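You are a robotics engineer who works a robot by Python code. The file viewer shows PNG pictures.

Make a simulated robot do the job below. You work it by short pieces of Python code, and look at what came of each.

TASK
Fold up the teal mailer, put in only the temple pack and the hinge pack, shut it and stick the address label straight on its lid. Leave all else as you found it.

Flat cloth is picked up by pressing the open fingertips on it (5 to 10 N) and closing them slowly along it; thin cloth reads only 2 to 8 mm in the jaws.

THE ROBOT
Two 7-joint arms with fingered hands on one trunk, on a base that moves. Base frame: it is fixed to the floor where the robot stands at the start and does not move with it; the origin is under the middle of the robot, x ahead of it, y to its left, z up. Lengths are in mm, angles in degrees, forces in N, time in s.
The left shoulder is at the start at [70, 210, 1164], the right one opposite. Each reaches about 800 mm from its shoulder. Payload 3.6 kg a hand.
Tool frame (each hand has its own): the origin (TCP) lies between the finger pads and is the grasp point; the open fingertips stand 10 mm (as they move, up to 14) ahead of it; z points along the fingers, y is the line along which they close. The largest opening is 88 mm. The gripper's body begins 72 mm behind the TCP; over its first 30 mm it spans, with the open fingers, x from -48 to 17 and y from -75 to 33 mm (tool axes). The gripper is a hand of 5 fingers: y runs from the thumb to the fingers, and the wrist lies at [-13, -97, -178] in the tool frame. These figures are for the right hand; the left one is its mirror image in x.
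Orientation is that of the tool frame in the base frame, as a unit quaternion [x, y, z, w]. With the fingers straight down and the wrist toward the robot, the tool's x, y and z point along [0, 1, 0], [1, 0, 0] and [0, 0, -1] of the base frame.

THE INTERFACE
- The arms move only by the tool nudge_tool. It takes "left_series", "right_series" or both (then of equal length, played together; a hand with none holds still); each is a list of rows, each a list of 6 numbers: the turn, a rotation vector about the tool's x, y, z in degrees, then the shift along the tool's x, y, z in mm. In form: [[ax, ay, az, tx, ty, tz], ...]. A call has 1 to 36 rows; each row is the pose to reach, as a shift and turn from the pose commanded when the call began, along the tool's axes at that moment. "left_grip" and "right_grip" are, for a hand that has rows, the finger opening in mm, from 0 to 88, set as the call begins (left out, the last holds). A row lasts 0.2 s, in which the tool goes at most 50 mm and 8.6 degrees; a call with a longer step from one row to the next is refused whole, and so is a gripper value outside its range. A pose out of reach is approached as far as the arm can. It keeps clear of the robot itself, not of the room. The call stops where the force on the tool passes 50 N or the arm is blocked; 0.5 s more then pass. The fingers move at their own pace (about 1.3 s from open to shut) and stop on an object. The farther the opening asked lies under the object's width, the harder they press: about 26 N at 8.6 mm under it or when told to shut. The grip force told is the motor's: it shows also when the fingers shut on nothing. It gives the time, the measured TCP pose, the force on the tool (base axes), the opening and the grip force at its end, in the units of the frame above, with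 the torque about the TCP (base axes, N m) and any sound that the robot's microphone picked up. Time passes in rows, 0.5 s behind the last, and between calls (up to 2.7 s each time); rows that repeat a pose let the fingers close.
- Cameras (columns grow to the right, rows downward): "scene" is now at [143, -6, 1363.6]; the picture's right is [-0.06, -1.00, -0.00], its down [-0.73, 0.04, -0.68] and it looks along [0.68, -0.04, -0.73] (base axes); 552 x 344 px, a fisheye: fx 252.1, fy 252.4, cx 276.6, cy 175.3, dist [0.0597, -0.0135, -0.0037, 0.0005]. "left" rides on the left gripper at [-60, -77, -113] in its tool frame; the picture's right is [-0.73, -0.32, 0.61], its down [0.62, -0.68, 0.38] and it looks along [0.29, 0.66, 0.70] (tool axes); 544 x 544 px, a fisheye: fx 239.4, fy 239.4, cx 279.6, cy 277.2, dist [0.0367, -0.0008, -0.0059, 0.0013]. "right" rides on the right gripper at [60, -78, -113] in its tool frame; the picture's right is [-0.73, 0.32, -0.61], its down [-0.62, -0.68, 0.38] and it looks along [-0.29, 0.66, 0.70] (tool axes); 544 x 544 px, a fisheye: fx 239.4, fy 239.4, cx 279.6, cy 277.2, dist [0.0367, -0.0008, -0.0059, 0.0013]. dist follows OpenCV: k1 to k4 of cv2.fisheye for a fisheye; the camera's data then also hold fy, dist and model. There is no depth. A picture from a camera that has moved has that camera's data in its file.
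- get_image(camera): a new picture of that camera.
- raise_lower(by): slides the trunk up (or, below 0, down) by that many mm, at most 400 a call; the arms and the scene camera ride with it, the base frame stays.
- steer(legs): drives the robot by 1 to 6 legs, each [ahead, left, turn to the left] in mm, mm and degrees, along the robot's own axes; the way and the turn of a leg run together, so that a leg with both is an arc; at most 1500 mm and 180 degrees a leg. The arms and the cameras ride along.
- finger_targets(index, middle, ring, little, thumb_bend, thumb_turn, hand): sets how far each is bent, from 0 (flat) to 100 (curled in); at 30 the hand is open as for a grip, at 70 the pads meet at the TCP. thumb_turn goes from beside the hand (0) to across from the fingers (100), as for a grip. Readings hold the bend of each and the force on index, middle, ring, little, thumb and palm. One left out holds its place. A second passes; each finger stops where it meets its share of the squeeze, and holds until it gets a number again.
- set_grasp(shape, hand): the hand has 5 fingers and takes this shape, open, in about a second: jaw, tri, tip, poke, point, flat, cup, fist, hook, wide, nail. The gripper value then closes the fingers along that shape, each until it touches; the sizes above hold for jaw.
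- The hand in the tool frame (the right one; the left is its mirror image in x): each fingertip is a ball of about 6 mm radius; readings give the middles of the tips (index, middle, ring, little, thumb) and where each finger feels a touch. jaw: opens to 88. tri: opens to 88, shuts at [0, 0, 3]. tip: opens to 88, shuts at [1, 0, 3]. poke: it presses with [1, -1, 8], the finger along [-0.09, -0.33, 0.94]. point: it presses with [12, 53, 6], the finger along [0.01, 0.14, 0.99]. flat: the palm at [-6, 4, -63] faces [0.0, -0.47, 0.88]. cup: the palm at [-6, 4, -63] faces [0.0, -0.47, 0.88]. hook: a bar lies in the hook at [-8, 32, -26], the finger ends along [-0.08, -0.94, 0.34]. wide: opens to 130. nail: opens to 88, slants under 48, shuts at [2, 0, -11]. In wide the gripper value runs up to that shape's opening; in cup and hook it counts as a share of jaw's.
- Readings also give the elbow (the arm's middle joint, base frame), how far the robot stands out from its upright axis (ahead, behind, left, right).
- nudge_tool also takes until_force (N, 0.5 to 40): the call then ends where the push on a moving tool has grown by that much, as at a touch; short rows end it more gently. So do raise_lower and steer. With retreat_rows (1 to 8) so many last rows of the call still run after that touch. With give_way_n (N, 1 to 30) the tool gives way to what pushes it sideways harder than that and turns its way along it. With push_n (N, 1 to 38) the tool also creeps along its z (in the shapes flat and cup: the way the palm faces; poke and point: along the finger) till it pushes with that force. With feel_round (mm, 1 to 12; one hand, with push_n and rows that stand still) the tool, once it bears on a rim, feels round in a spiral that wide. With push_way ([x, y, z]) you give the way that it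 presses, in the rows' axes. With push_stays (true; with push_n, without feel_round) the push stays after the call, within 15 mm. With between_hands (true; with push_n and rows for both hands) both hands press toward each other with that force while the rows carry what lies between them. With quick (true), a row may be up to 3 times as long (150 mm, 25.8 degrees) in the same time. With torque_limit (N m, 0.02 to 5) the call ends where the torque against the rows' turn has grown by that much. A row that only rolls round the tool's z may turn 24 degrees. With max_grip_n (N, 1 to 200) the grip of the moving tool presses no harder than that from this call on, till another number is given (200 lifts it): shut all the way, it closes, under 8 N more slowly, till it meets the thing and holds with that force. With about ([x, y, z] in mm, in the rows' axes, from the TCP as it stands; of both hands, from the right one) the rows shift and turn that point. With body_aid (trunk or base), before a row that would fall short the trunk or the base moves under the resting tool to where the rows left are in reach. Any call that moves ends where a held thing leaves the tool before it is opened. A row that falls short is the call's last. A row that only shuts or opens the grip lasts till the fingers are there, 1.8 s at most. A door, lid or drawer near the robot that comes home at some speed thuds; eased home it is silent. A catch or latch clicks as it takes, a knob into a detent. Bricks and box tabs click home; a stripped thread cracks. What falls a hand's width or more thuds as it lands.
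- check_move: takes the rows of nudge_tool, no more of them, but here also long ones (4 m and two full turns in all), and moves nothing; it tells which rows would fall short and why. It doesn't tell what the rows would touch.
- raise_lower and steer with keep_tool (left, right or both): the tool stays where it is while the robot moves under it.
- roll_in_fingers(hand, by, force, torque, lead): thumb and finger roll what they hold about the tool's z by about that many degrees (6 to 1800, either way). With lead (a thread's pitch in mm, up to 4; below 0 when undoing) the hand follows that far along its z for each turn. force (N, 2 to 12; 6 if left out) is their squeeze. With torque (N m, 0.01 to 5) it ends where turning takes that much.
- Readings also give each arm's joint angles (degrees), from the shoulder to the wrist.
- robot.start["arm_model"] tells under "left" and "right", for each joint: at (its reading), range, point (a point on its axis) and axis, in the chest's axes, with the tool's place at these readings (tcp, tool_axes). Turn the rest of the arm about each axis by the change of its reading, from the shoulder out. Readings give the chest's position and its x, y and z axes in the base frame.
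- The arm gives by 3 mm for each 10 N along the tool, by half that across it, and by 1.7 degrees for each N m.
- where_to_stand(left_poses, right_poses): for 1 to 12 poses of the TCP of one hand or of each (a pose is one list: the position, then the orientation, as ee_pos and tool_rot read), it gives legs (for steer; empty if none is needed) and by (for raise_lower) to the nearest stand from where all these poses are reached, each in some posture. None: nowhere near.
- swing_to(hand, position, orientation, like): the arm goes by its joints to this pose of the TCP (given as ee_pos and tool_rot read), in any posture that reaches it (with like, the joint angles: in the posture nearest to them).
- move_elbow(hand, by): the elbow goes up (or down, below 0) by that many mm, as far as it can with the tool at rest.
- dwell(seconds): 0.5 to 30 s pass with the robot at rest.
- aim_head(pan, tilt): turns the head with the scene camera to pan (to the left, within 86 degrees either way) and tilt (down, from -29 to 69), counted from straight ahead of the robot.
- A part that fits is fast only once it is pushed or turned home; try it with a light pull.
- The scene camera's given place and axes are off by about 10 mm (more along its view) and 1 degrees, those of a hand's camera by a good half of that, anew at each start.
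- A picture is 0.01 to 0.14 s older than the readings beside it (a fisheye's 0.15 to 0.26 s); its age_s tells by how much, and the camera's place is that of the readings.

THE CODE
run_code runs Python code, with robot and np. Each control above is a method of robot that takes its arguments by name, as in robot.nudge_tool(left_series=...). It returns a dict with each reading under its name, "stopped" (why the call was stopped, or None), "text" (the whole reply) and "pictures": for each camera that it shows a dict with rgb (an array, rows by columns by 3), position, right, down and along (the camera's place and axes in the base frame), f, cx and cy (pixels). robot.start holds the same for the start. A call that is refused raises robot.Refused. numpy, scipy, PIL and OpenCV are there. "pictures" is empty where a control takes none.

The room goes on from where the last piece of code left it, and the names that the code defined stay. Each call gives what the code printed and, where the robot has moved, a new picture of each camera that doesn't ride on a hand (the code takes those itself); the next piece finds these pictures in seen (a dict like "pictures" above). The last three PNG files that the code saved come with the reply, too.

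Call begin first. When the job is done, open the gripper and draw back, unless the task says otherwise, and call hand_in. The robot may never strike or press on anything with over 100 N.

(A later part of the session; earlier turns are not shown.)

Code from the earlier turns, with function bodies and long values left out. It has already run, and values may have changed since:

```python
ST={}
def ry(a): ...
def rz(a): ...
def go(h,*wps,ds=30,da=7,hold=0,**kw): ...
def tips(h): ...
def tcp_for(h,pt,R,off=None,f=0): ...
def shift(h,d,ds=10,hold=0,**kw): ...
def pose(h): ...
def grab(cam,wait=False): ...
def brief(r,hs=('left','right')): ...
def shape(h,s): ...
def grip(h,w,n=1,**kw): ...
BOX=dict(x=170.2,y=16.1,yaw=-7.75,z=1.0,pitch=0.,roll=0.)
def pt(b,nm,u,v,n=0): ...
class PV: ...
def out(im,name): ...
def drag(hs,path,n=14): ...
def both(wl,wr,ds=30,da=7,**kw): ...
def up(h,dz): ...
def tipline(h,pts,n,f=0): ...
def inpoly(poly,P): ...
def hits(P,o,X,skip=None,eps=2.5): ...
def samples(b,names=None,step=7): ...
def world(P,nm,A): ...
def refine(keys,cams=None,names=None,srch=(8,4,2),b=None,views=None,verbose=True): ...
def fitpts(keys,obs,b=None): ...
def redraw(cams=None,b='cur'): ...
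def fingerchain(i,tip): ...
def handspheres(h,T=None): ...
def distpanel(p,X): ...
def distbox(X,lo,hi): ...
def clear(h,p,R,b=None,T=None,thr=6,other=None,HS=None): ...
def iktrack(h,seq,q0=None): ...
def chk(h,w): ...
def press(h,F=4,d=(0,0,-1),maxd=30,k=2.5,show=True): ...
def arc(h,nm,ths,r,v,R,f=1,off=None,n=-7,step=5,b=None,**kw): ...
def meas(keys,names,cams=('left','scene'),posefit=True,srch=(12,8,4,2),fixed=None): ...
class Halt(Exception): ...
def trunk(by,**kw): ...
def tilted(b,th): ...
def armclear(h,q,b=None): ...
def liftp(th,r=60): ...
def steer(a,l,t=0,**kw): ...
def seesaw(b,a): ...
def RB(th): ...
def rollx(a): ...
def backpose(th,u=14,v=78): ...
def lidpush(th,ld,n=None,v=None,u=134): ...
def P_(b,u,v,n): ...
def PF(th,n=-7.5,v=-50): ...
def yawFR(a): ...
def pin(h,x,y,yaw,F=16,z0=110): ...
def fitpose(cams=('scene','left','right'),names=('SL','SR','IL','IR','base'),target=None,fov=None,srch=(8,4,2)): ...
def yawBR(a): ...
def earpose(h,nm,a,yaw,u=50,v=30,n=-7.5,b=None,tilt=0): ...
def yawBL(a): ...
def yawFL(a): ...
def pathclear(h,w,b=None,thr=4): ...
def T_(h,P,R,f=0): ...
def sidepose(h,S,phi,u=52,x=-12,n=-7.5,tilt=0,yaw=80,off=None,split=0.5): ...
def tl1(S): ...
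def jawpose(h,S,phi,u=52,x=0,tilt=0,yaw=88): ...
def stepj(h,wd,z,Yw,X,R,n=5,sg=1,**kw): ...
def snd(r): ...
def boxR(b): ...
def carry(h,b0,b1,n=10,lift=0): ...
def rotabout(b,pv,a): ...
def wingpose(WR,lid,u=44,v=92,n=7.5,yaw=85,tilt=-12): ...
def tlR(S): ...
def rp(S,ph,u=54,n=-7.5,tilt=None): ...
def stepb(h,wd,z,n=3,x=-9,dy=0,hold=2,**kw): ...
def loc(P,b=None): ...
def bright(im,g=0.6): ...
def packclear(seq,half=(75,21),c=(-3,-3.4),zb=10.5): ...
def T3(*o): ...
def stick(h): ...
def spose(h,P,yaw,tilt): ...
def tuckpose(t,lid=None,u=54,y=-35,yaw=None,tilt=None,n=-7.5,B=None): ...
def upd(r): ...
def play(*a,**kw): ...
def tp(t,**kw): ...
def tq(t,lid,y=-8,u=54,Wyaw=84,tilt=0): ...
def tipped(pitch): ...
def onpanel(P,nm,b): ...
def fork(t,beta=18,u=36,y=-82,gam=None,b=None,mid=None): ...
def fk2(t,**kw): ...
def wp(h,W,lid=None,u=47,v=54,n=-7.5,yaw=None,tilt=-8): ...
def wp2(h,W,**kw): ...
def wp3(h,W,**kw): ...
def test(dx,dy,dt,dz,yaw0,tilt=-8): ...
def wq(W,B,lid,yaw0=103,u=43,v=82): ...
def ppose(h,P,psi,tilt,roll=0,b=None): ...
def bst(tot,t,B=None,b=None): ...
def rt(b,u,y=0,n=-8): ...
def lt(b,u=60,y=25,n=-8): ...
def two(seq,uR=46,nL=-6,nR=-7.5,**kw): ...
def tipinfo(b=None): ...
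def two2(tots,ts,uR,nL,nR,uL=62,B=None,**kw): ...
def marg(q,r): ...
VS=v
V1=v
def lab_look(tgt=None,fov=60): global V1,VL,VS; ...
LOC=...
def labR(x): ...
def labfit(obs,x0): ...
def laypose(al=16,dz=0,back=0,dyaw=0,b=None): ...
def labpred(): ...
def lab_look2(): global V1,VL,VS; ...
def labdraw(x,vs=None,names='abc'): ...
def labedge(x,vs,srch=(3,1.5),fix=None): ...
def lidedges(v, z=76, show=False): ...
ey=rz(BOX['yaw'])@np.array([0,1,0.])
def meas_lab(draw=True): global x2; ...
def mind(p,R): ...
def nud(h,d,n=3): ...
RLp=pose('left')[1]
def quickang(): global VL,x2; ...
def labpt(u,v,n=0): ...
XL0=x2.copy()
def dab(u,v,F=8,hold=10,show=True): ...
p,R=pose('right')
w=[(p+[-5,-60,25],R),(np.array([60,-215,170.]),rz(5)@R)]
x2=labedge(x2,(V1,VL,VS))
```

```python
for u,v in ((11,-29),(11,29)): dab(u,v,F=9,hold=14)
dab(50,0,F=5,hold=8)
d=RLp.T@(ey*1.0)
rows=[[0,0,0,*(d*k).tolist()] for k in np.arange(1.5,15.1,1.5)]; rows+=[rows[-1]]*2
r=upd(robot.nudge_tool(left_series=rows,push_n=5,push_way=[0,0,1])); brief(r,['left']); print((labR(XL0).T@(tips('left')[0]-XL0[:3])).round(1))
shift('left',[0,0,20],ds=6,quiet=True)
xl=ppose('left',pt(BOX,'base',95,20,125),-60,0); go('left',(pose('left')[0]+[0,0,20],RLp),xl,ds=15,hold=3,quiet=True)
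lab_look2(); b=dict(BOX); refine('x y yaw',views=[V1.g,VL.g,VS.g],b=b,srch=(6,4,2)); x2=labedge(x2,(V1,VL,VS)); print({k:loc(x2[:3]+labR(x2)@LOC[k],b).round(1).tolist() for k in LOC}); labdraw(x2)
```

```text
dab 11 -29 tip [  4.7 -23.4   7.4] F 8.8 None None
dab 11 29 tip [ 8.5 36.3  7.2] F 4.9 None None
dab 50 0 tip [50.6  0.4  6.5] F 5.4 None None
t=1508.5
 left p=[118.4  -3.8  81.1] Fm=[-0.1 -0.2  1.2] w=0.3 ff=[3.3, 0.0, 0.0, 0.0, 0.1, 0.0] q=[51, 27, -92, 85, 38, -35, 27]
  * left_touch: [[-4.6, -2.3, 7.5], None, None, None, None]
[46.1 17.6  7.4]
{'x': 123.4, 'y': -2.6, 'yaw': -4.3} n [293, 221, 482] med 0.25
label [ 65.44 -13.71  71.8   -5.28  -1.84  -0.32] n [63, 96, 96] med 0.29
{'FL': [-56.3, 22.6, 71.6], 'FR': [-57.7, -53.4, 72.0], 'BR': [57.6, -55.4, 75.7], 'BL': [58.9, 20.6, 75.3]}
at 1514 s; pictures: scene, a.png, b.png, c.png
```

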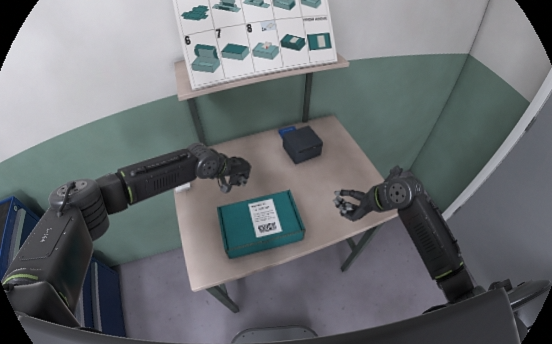

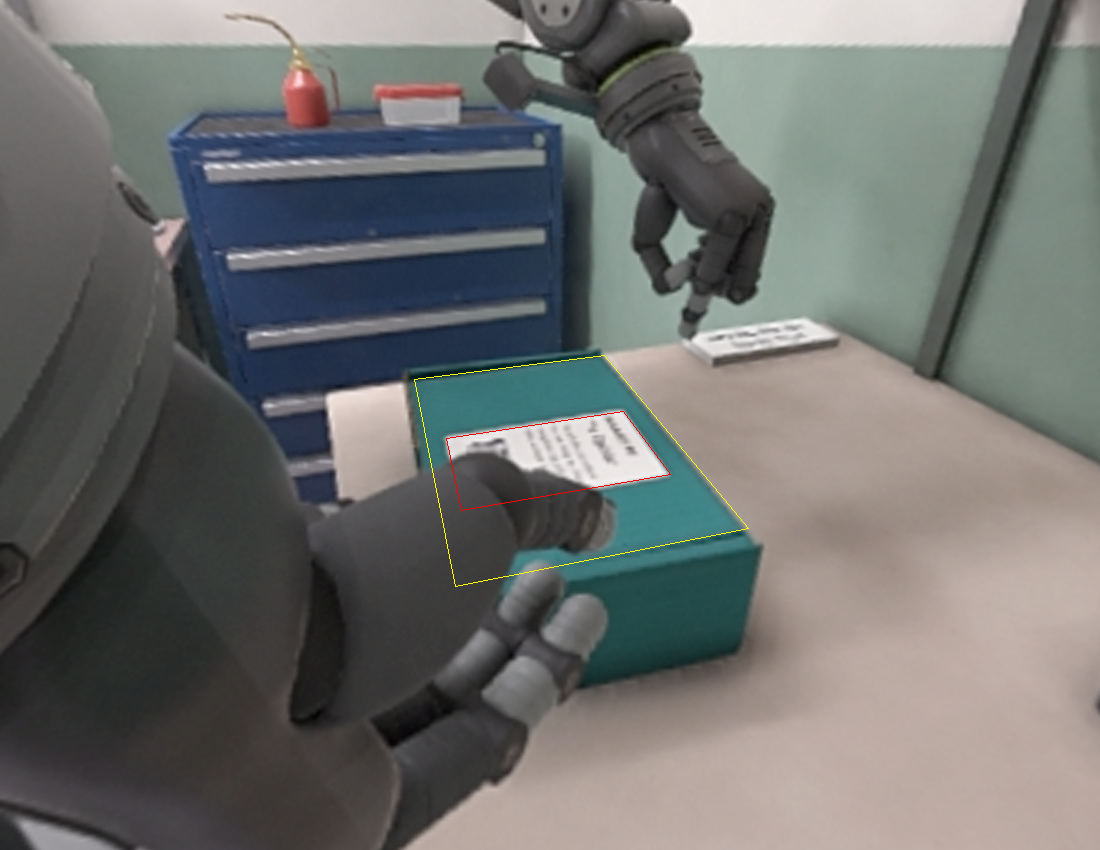

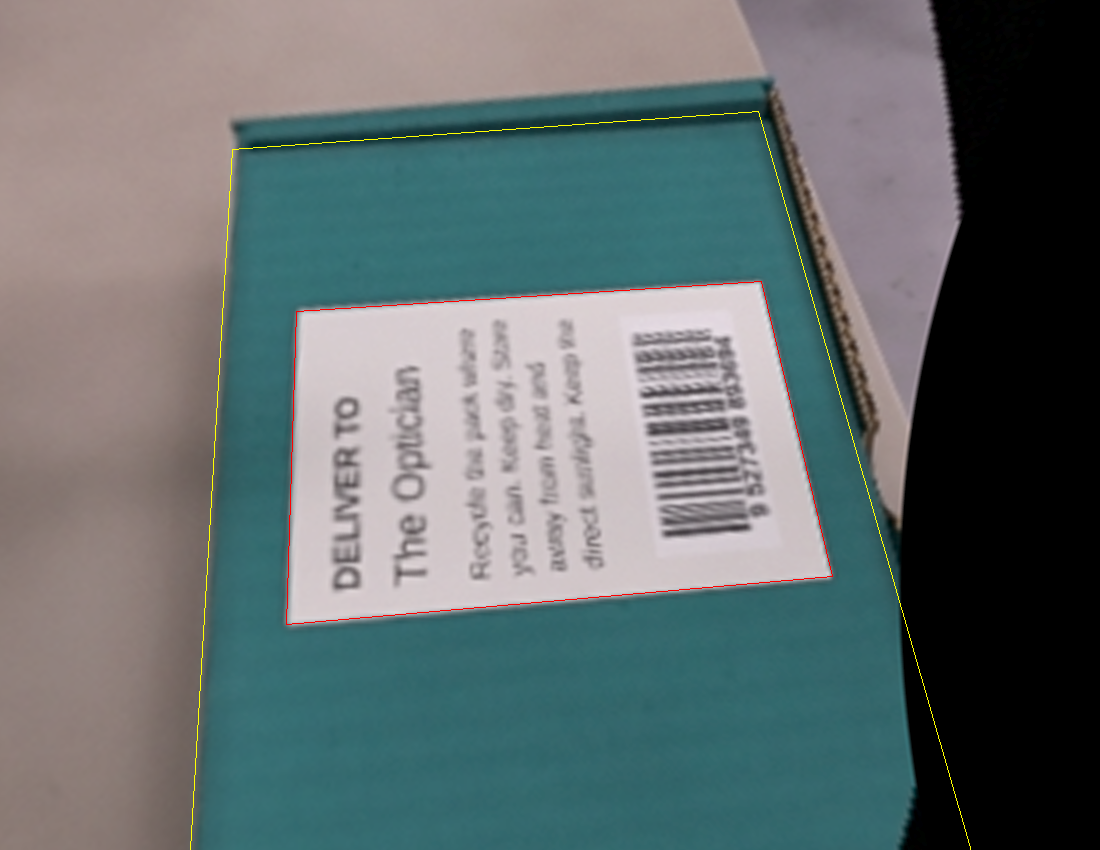

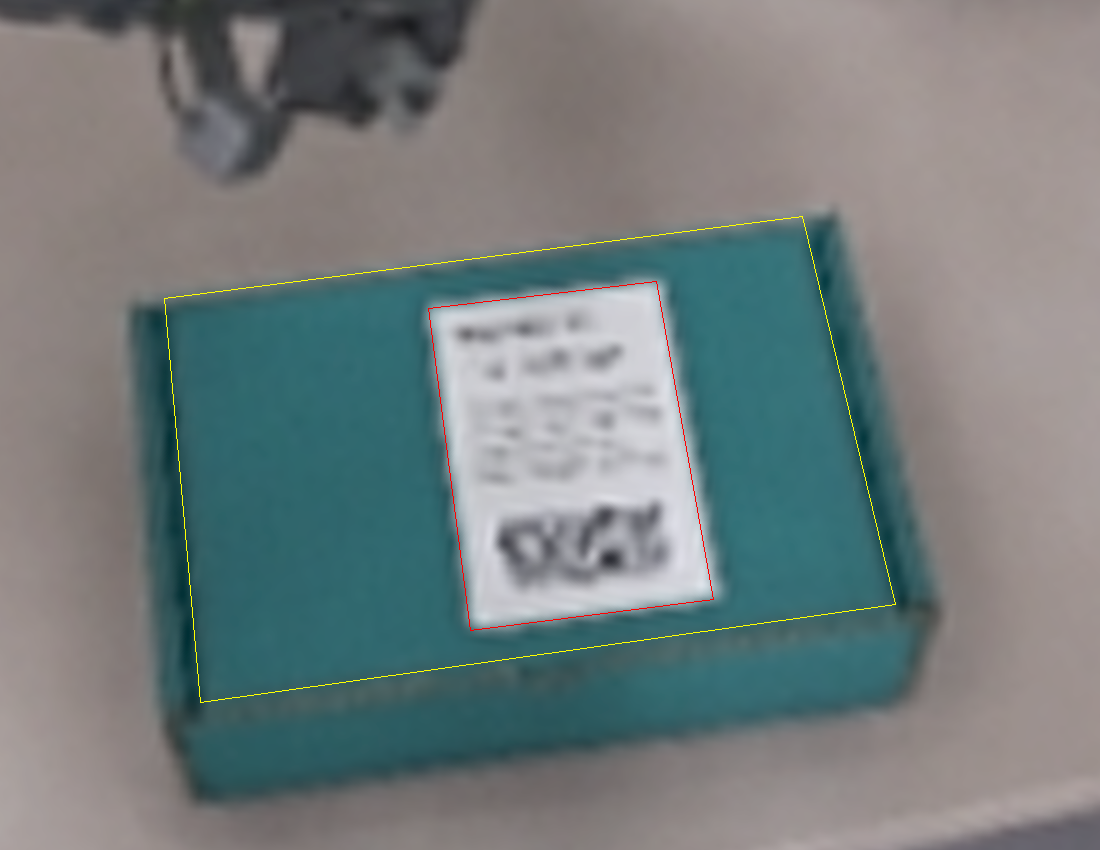

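```python
XL0=x2.copy(); RLp=ppose('left',[0,0,0],-60,0)[1]
go('left',(tcp_for('left',labpt(106,-30,28),RLp),RLp),ds=15,quiet=True)
for v in (-31,-17,-2,13,27):
    dab(108,v,F=8,hold=7)
    d=RLp.T@(labR(XL0)@np.array([-1,0,0.]))
    rows=[[0,0,0,*(d*k).tolist()] for k in np.linspace(4,96,24)]; rows+=[rows[-1]]*2
    r=upd(robot.nudge_tool(left_series=rows,push_n=8,push_way=[0,0,1])); print('  end',(labR(XL0).T@(tips('left')[0]-XL0[:3])).round(1),ST['left_finger forces'][0],r['stopped'])
    shift('left',[0,0,18],ds=6,quiet=True)
xl=ppose('left',pt(BOX,'base',95,20,125),-60,0); go('left',(pose('left')[0]+[0,0,20],RLp),xl,ds=15,hold=3,quiet=True)
lab_look2(); b=dict(BOX); refine('x y yaw',views=[V1.g,VL.g,VS.g],b=b,srch=(6,4,2)); x2=labedge(x2,(V1,VL,VS)); print({k:loc(x2[:3]+labR(x2)@LOC[k],b).round(1).tolist() for k in LOC}); print(lidedges(VL)); labdraw(None)
```

```text
dab 108 -31 tip [110.1 -29.8   5.9] F 9.2 None None
  end [ 15.9 -33.1   6.6] 7.5 None
dab 108 -17 tip [110.2 -17.7   5.7] F 6.4 None None
  end [ 15.8 -20.1   5.8] 7.1 None
dab 108 -2 tip [107.   -1.3   7.4] F 8.4 None None
  end [5.5 2.  6.6] 9.0 None
dab 108 13 tip [109.7  12.    4.7] F 7.5 None None
  end [16.4 10.8  5.4] 7.6 None
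dab 108 27 tip [108.8  27.1   5. ] F 7.1 None None
  end [14.7 24.9  5.7] 7.6 None
{'x': 123.2, 'y': -3.1, 'yaw': -4.2} n [285, 211, 486] med 0.45
label [ 65.81 -14.65  71.01  -5.24  -2.16  -0.76] n [62, 96, 96] med 0.2
{'FL': [-55.7, 22.3, 70.5], 'FR': [-57.1, -53.7, 71.5], 'BR': [58.1, -55.8, 75.9], 'BL': [59.5, 20.2, 74.9]}
(np.float64(-4.794061622586967), 12, 0.029380543061051867)
at 1586 s; pictures: scene, a.png, b.png, c.png
```

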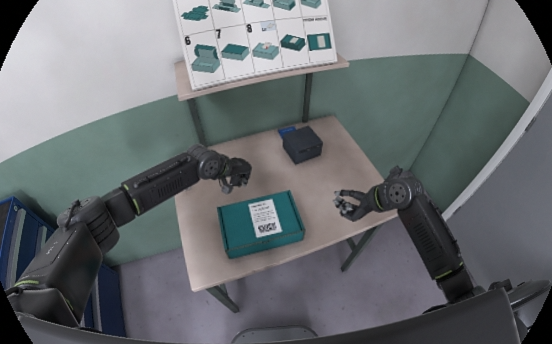

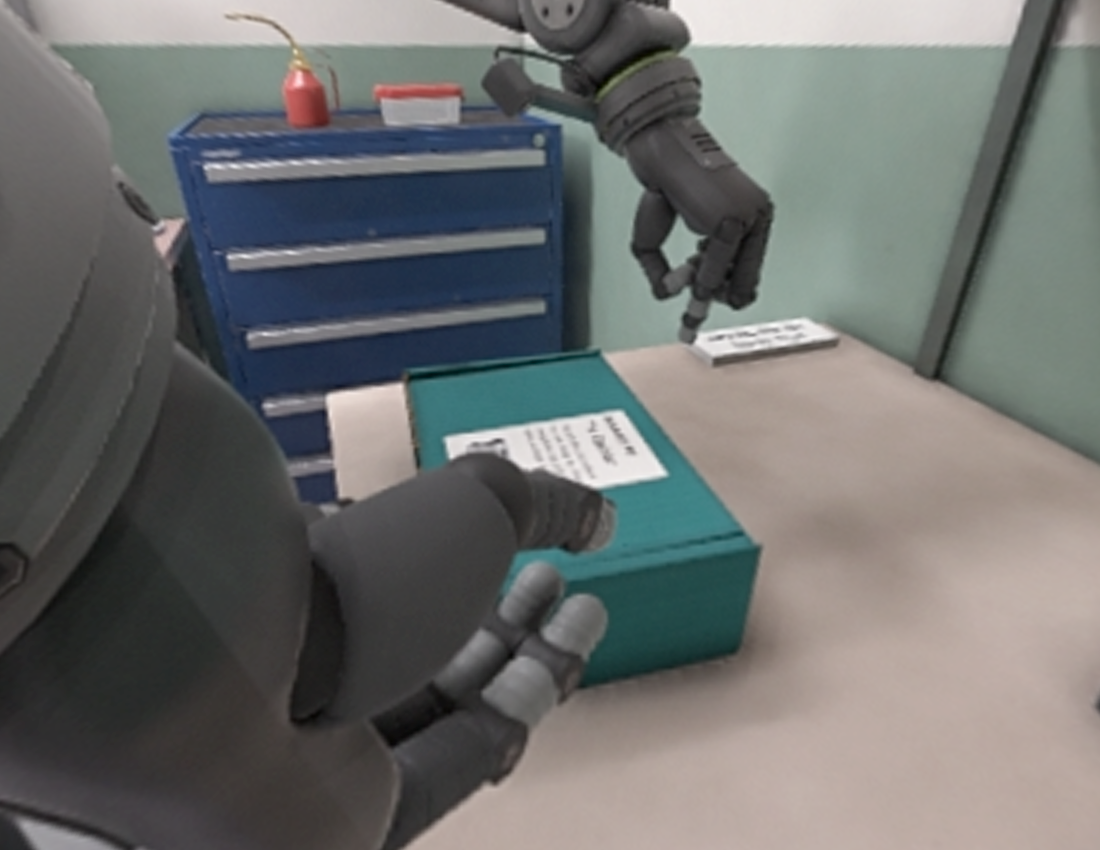

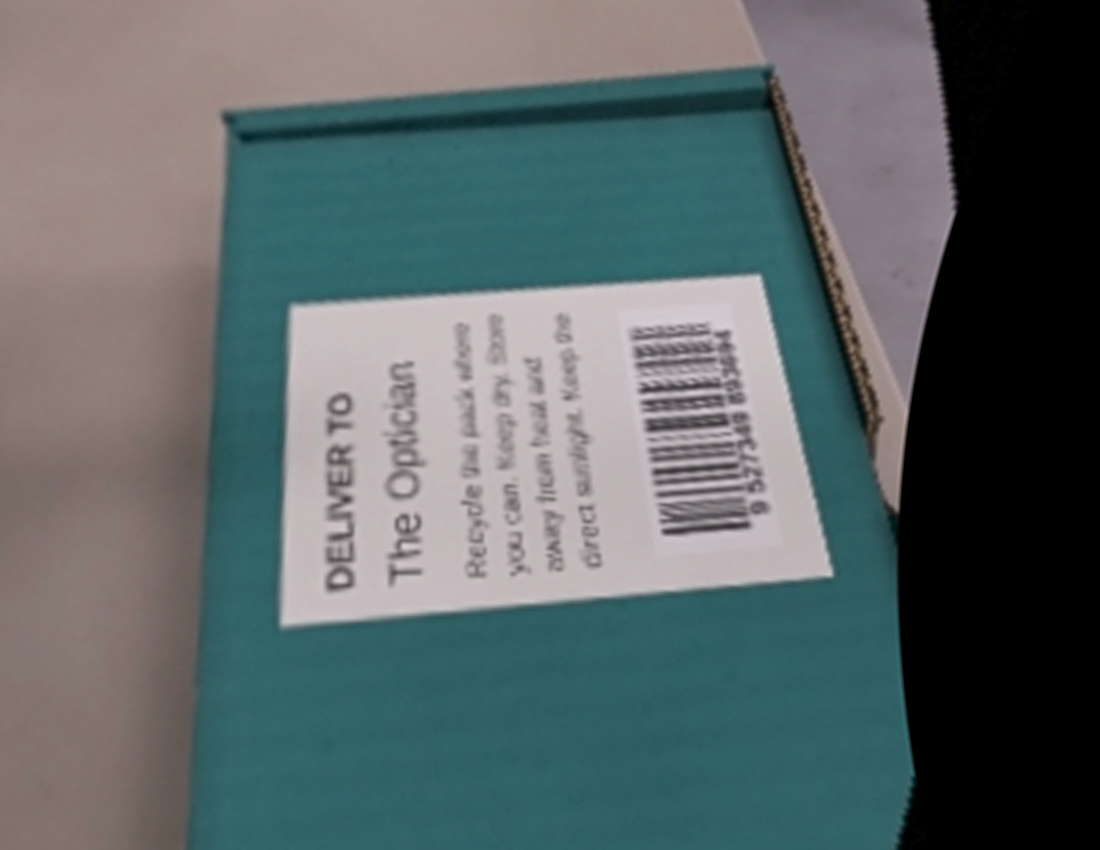

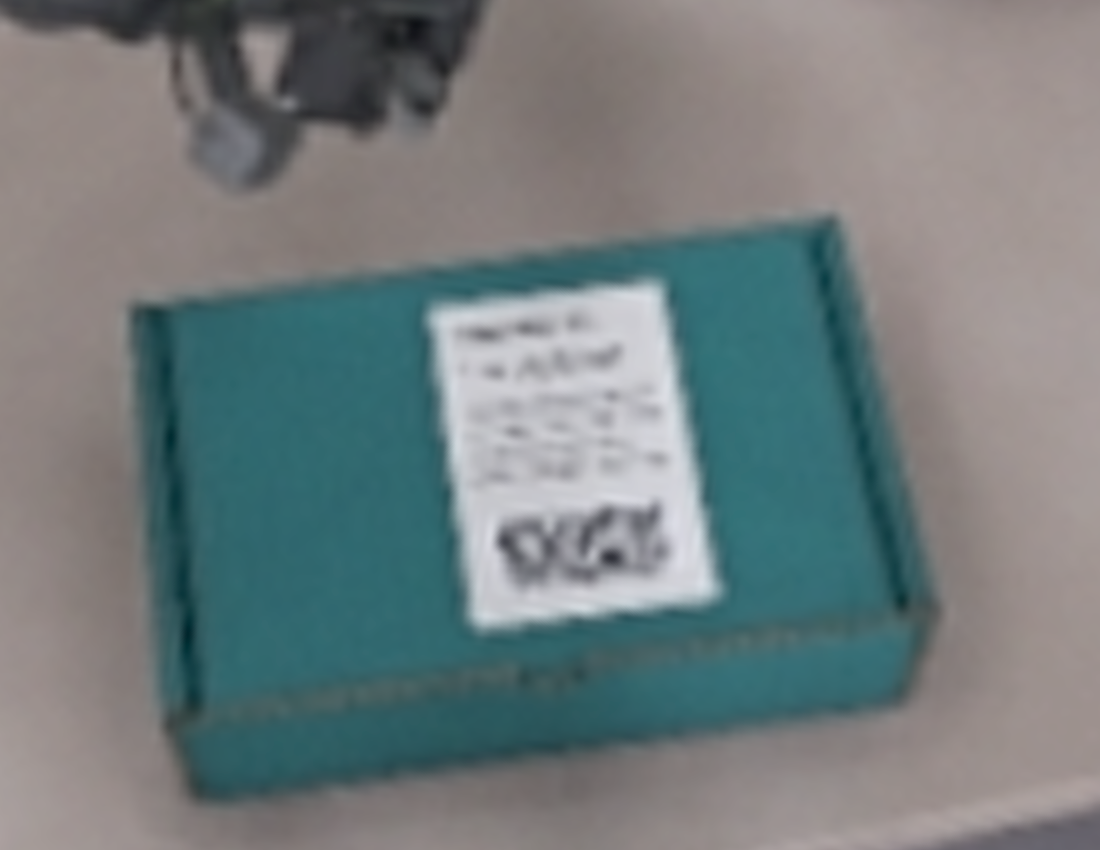

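```python
pL,RL=pose('left'); w=[(pL+[-20,60,50],RL),(np.array([110,230,210.]),RL)]
pathclear('left',w); go('left',*w,quiet=True)
pR,RR_=pose('right'); w=[(pR+[0,-50,45],RR_)]; pathclear('right',w); go('right',*w,quiet=True)
for h in ('left','right'):
    shape(h,'jaw'); grip(h,88,n=3,max_grip_n=200)
steer(-120,0,0)
r=upd(robot.dwell(seconds=15)); brief(r); print(snd(r))
upd(robot.aim_head(pan=0,tilt=42)); g=grab('scene',True)
v=PV(g,np.array([260,-90,30.]),50,1200,850); out(v.im,'a.png')
print('dispenser base corners',v.uv(np.array([[336,-213,0],[350,-331,0.]])).round(0),'white',v.uv(np.array([[366,186,0],[366,250,0.]])).round(0))
v=PV(g,pt(BOX,'base',0,0,50),20,1000,750); out(v.im,'b.png')
g2=grab('left',True); v=PV(g2,pt(BOX,'base',0,0,50),45,1000,750); out(v.im,'c.png')
```

```text
left path: []  []
right path: []  []
chest [-460.54  146.53  563.1 ] [37.1, 461.6, -30.0] None
t=1610.2
 left p=[ -6.  265.8 212.2] Fm=[-0.1  0.   0. ] w=85.5 ff=[0.0, 0.1, 0.0, 0.0, 0.0, 0.0] q=[44, 75, -74, 120, 67, -35, -2]
 right p=[ -56.4 -230.4  218.2] Fm=[-0.1 -0.  -0. ] w=83.2 ff=[0.1, 0.0, 0.0, 0.0, 0.0, 0.0] q=[3, 46, -9, 105, 70, -70, 150]
None
dispenser base corners [[713. 345.]
 [838. 302.]] white [[217. 436.]
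 [132. 456.]]
at 1612 s; pictures: scene, a.png, b.png, c.png
```

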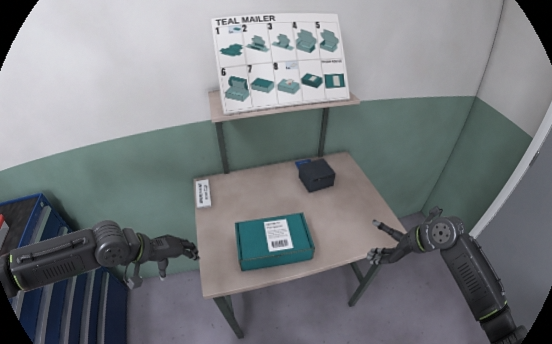

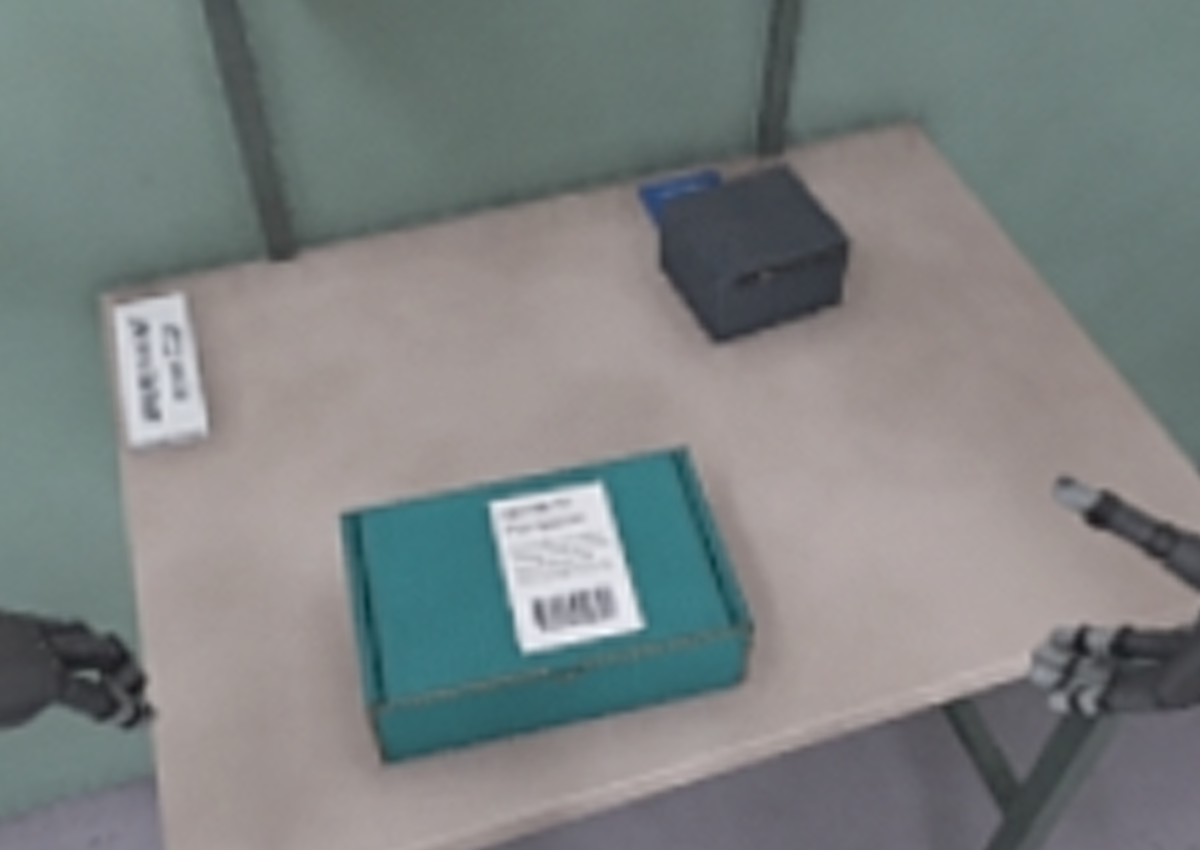

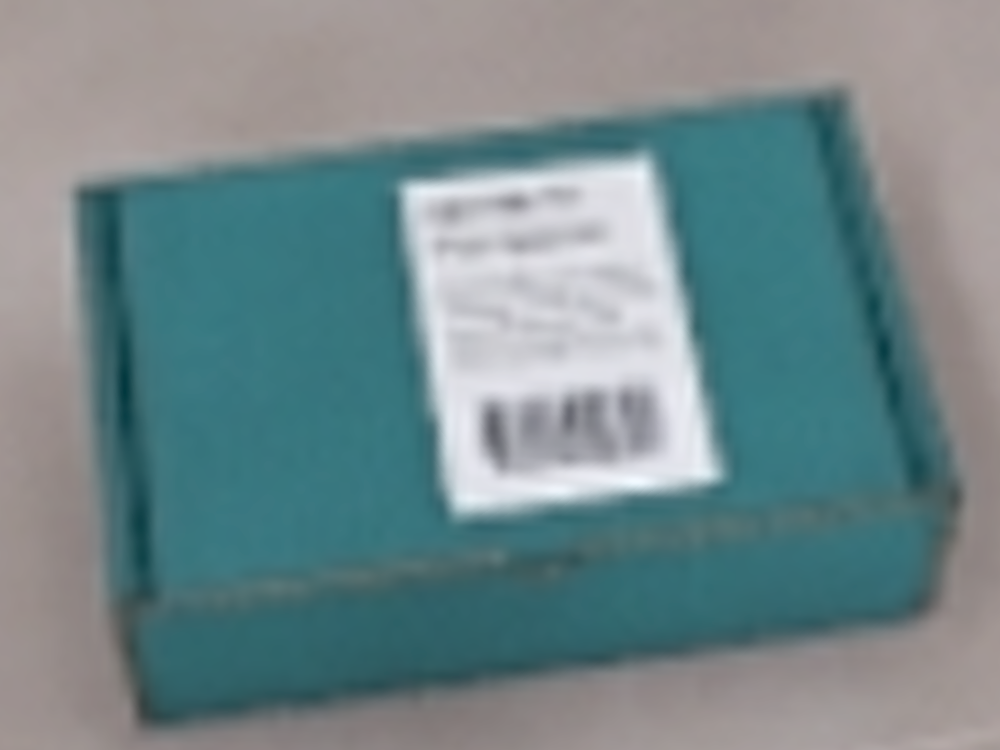

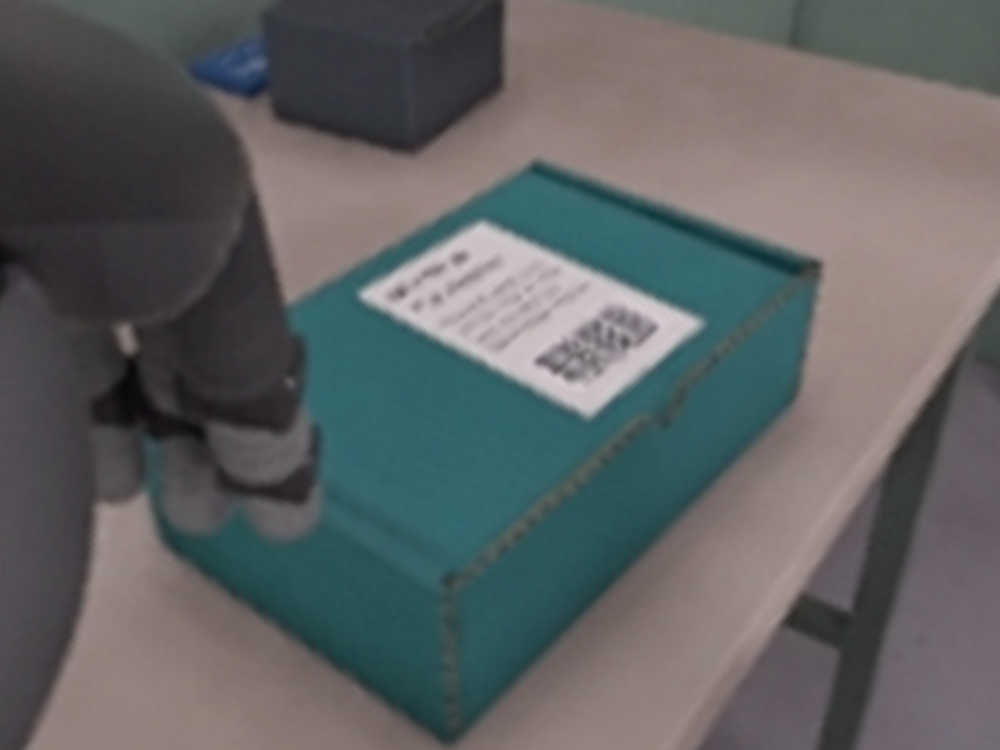

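Request:
hand_in()

```text
Handed in.
```

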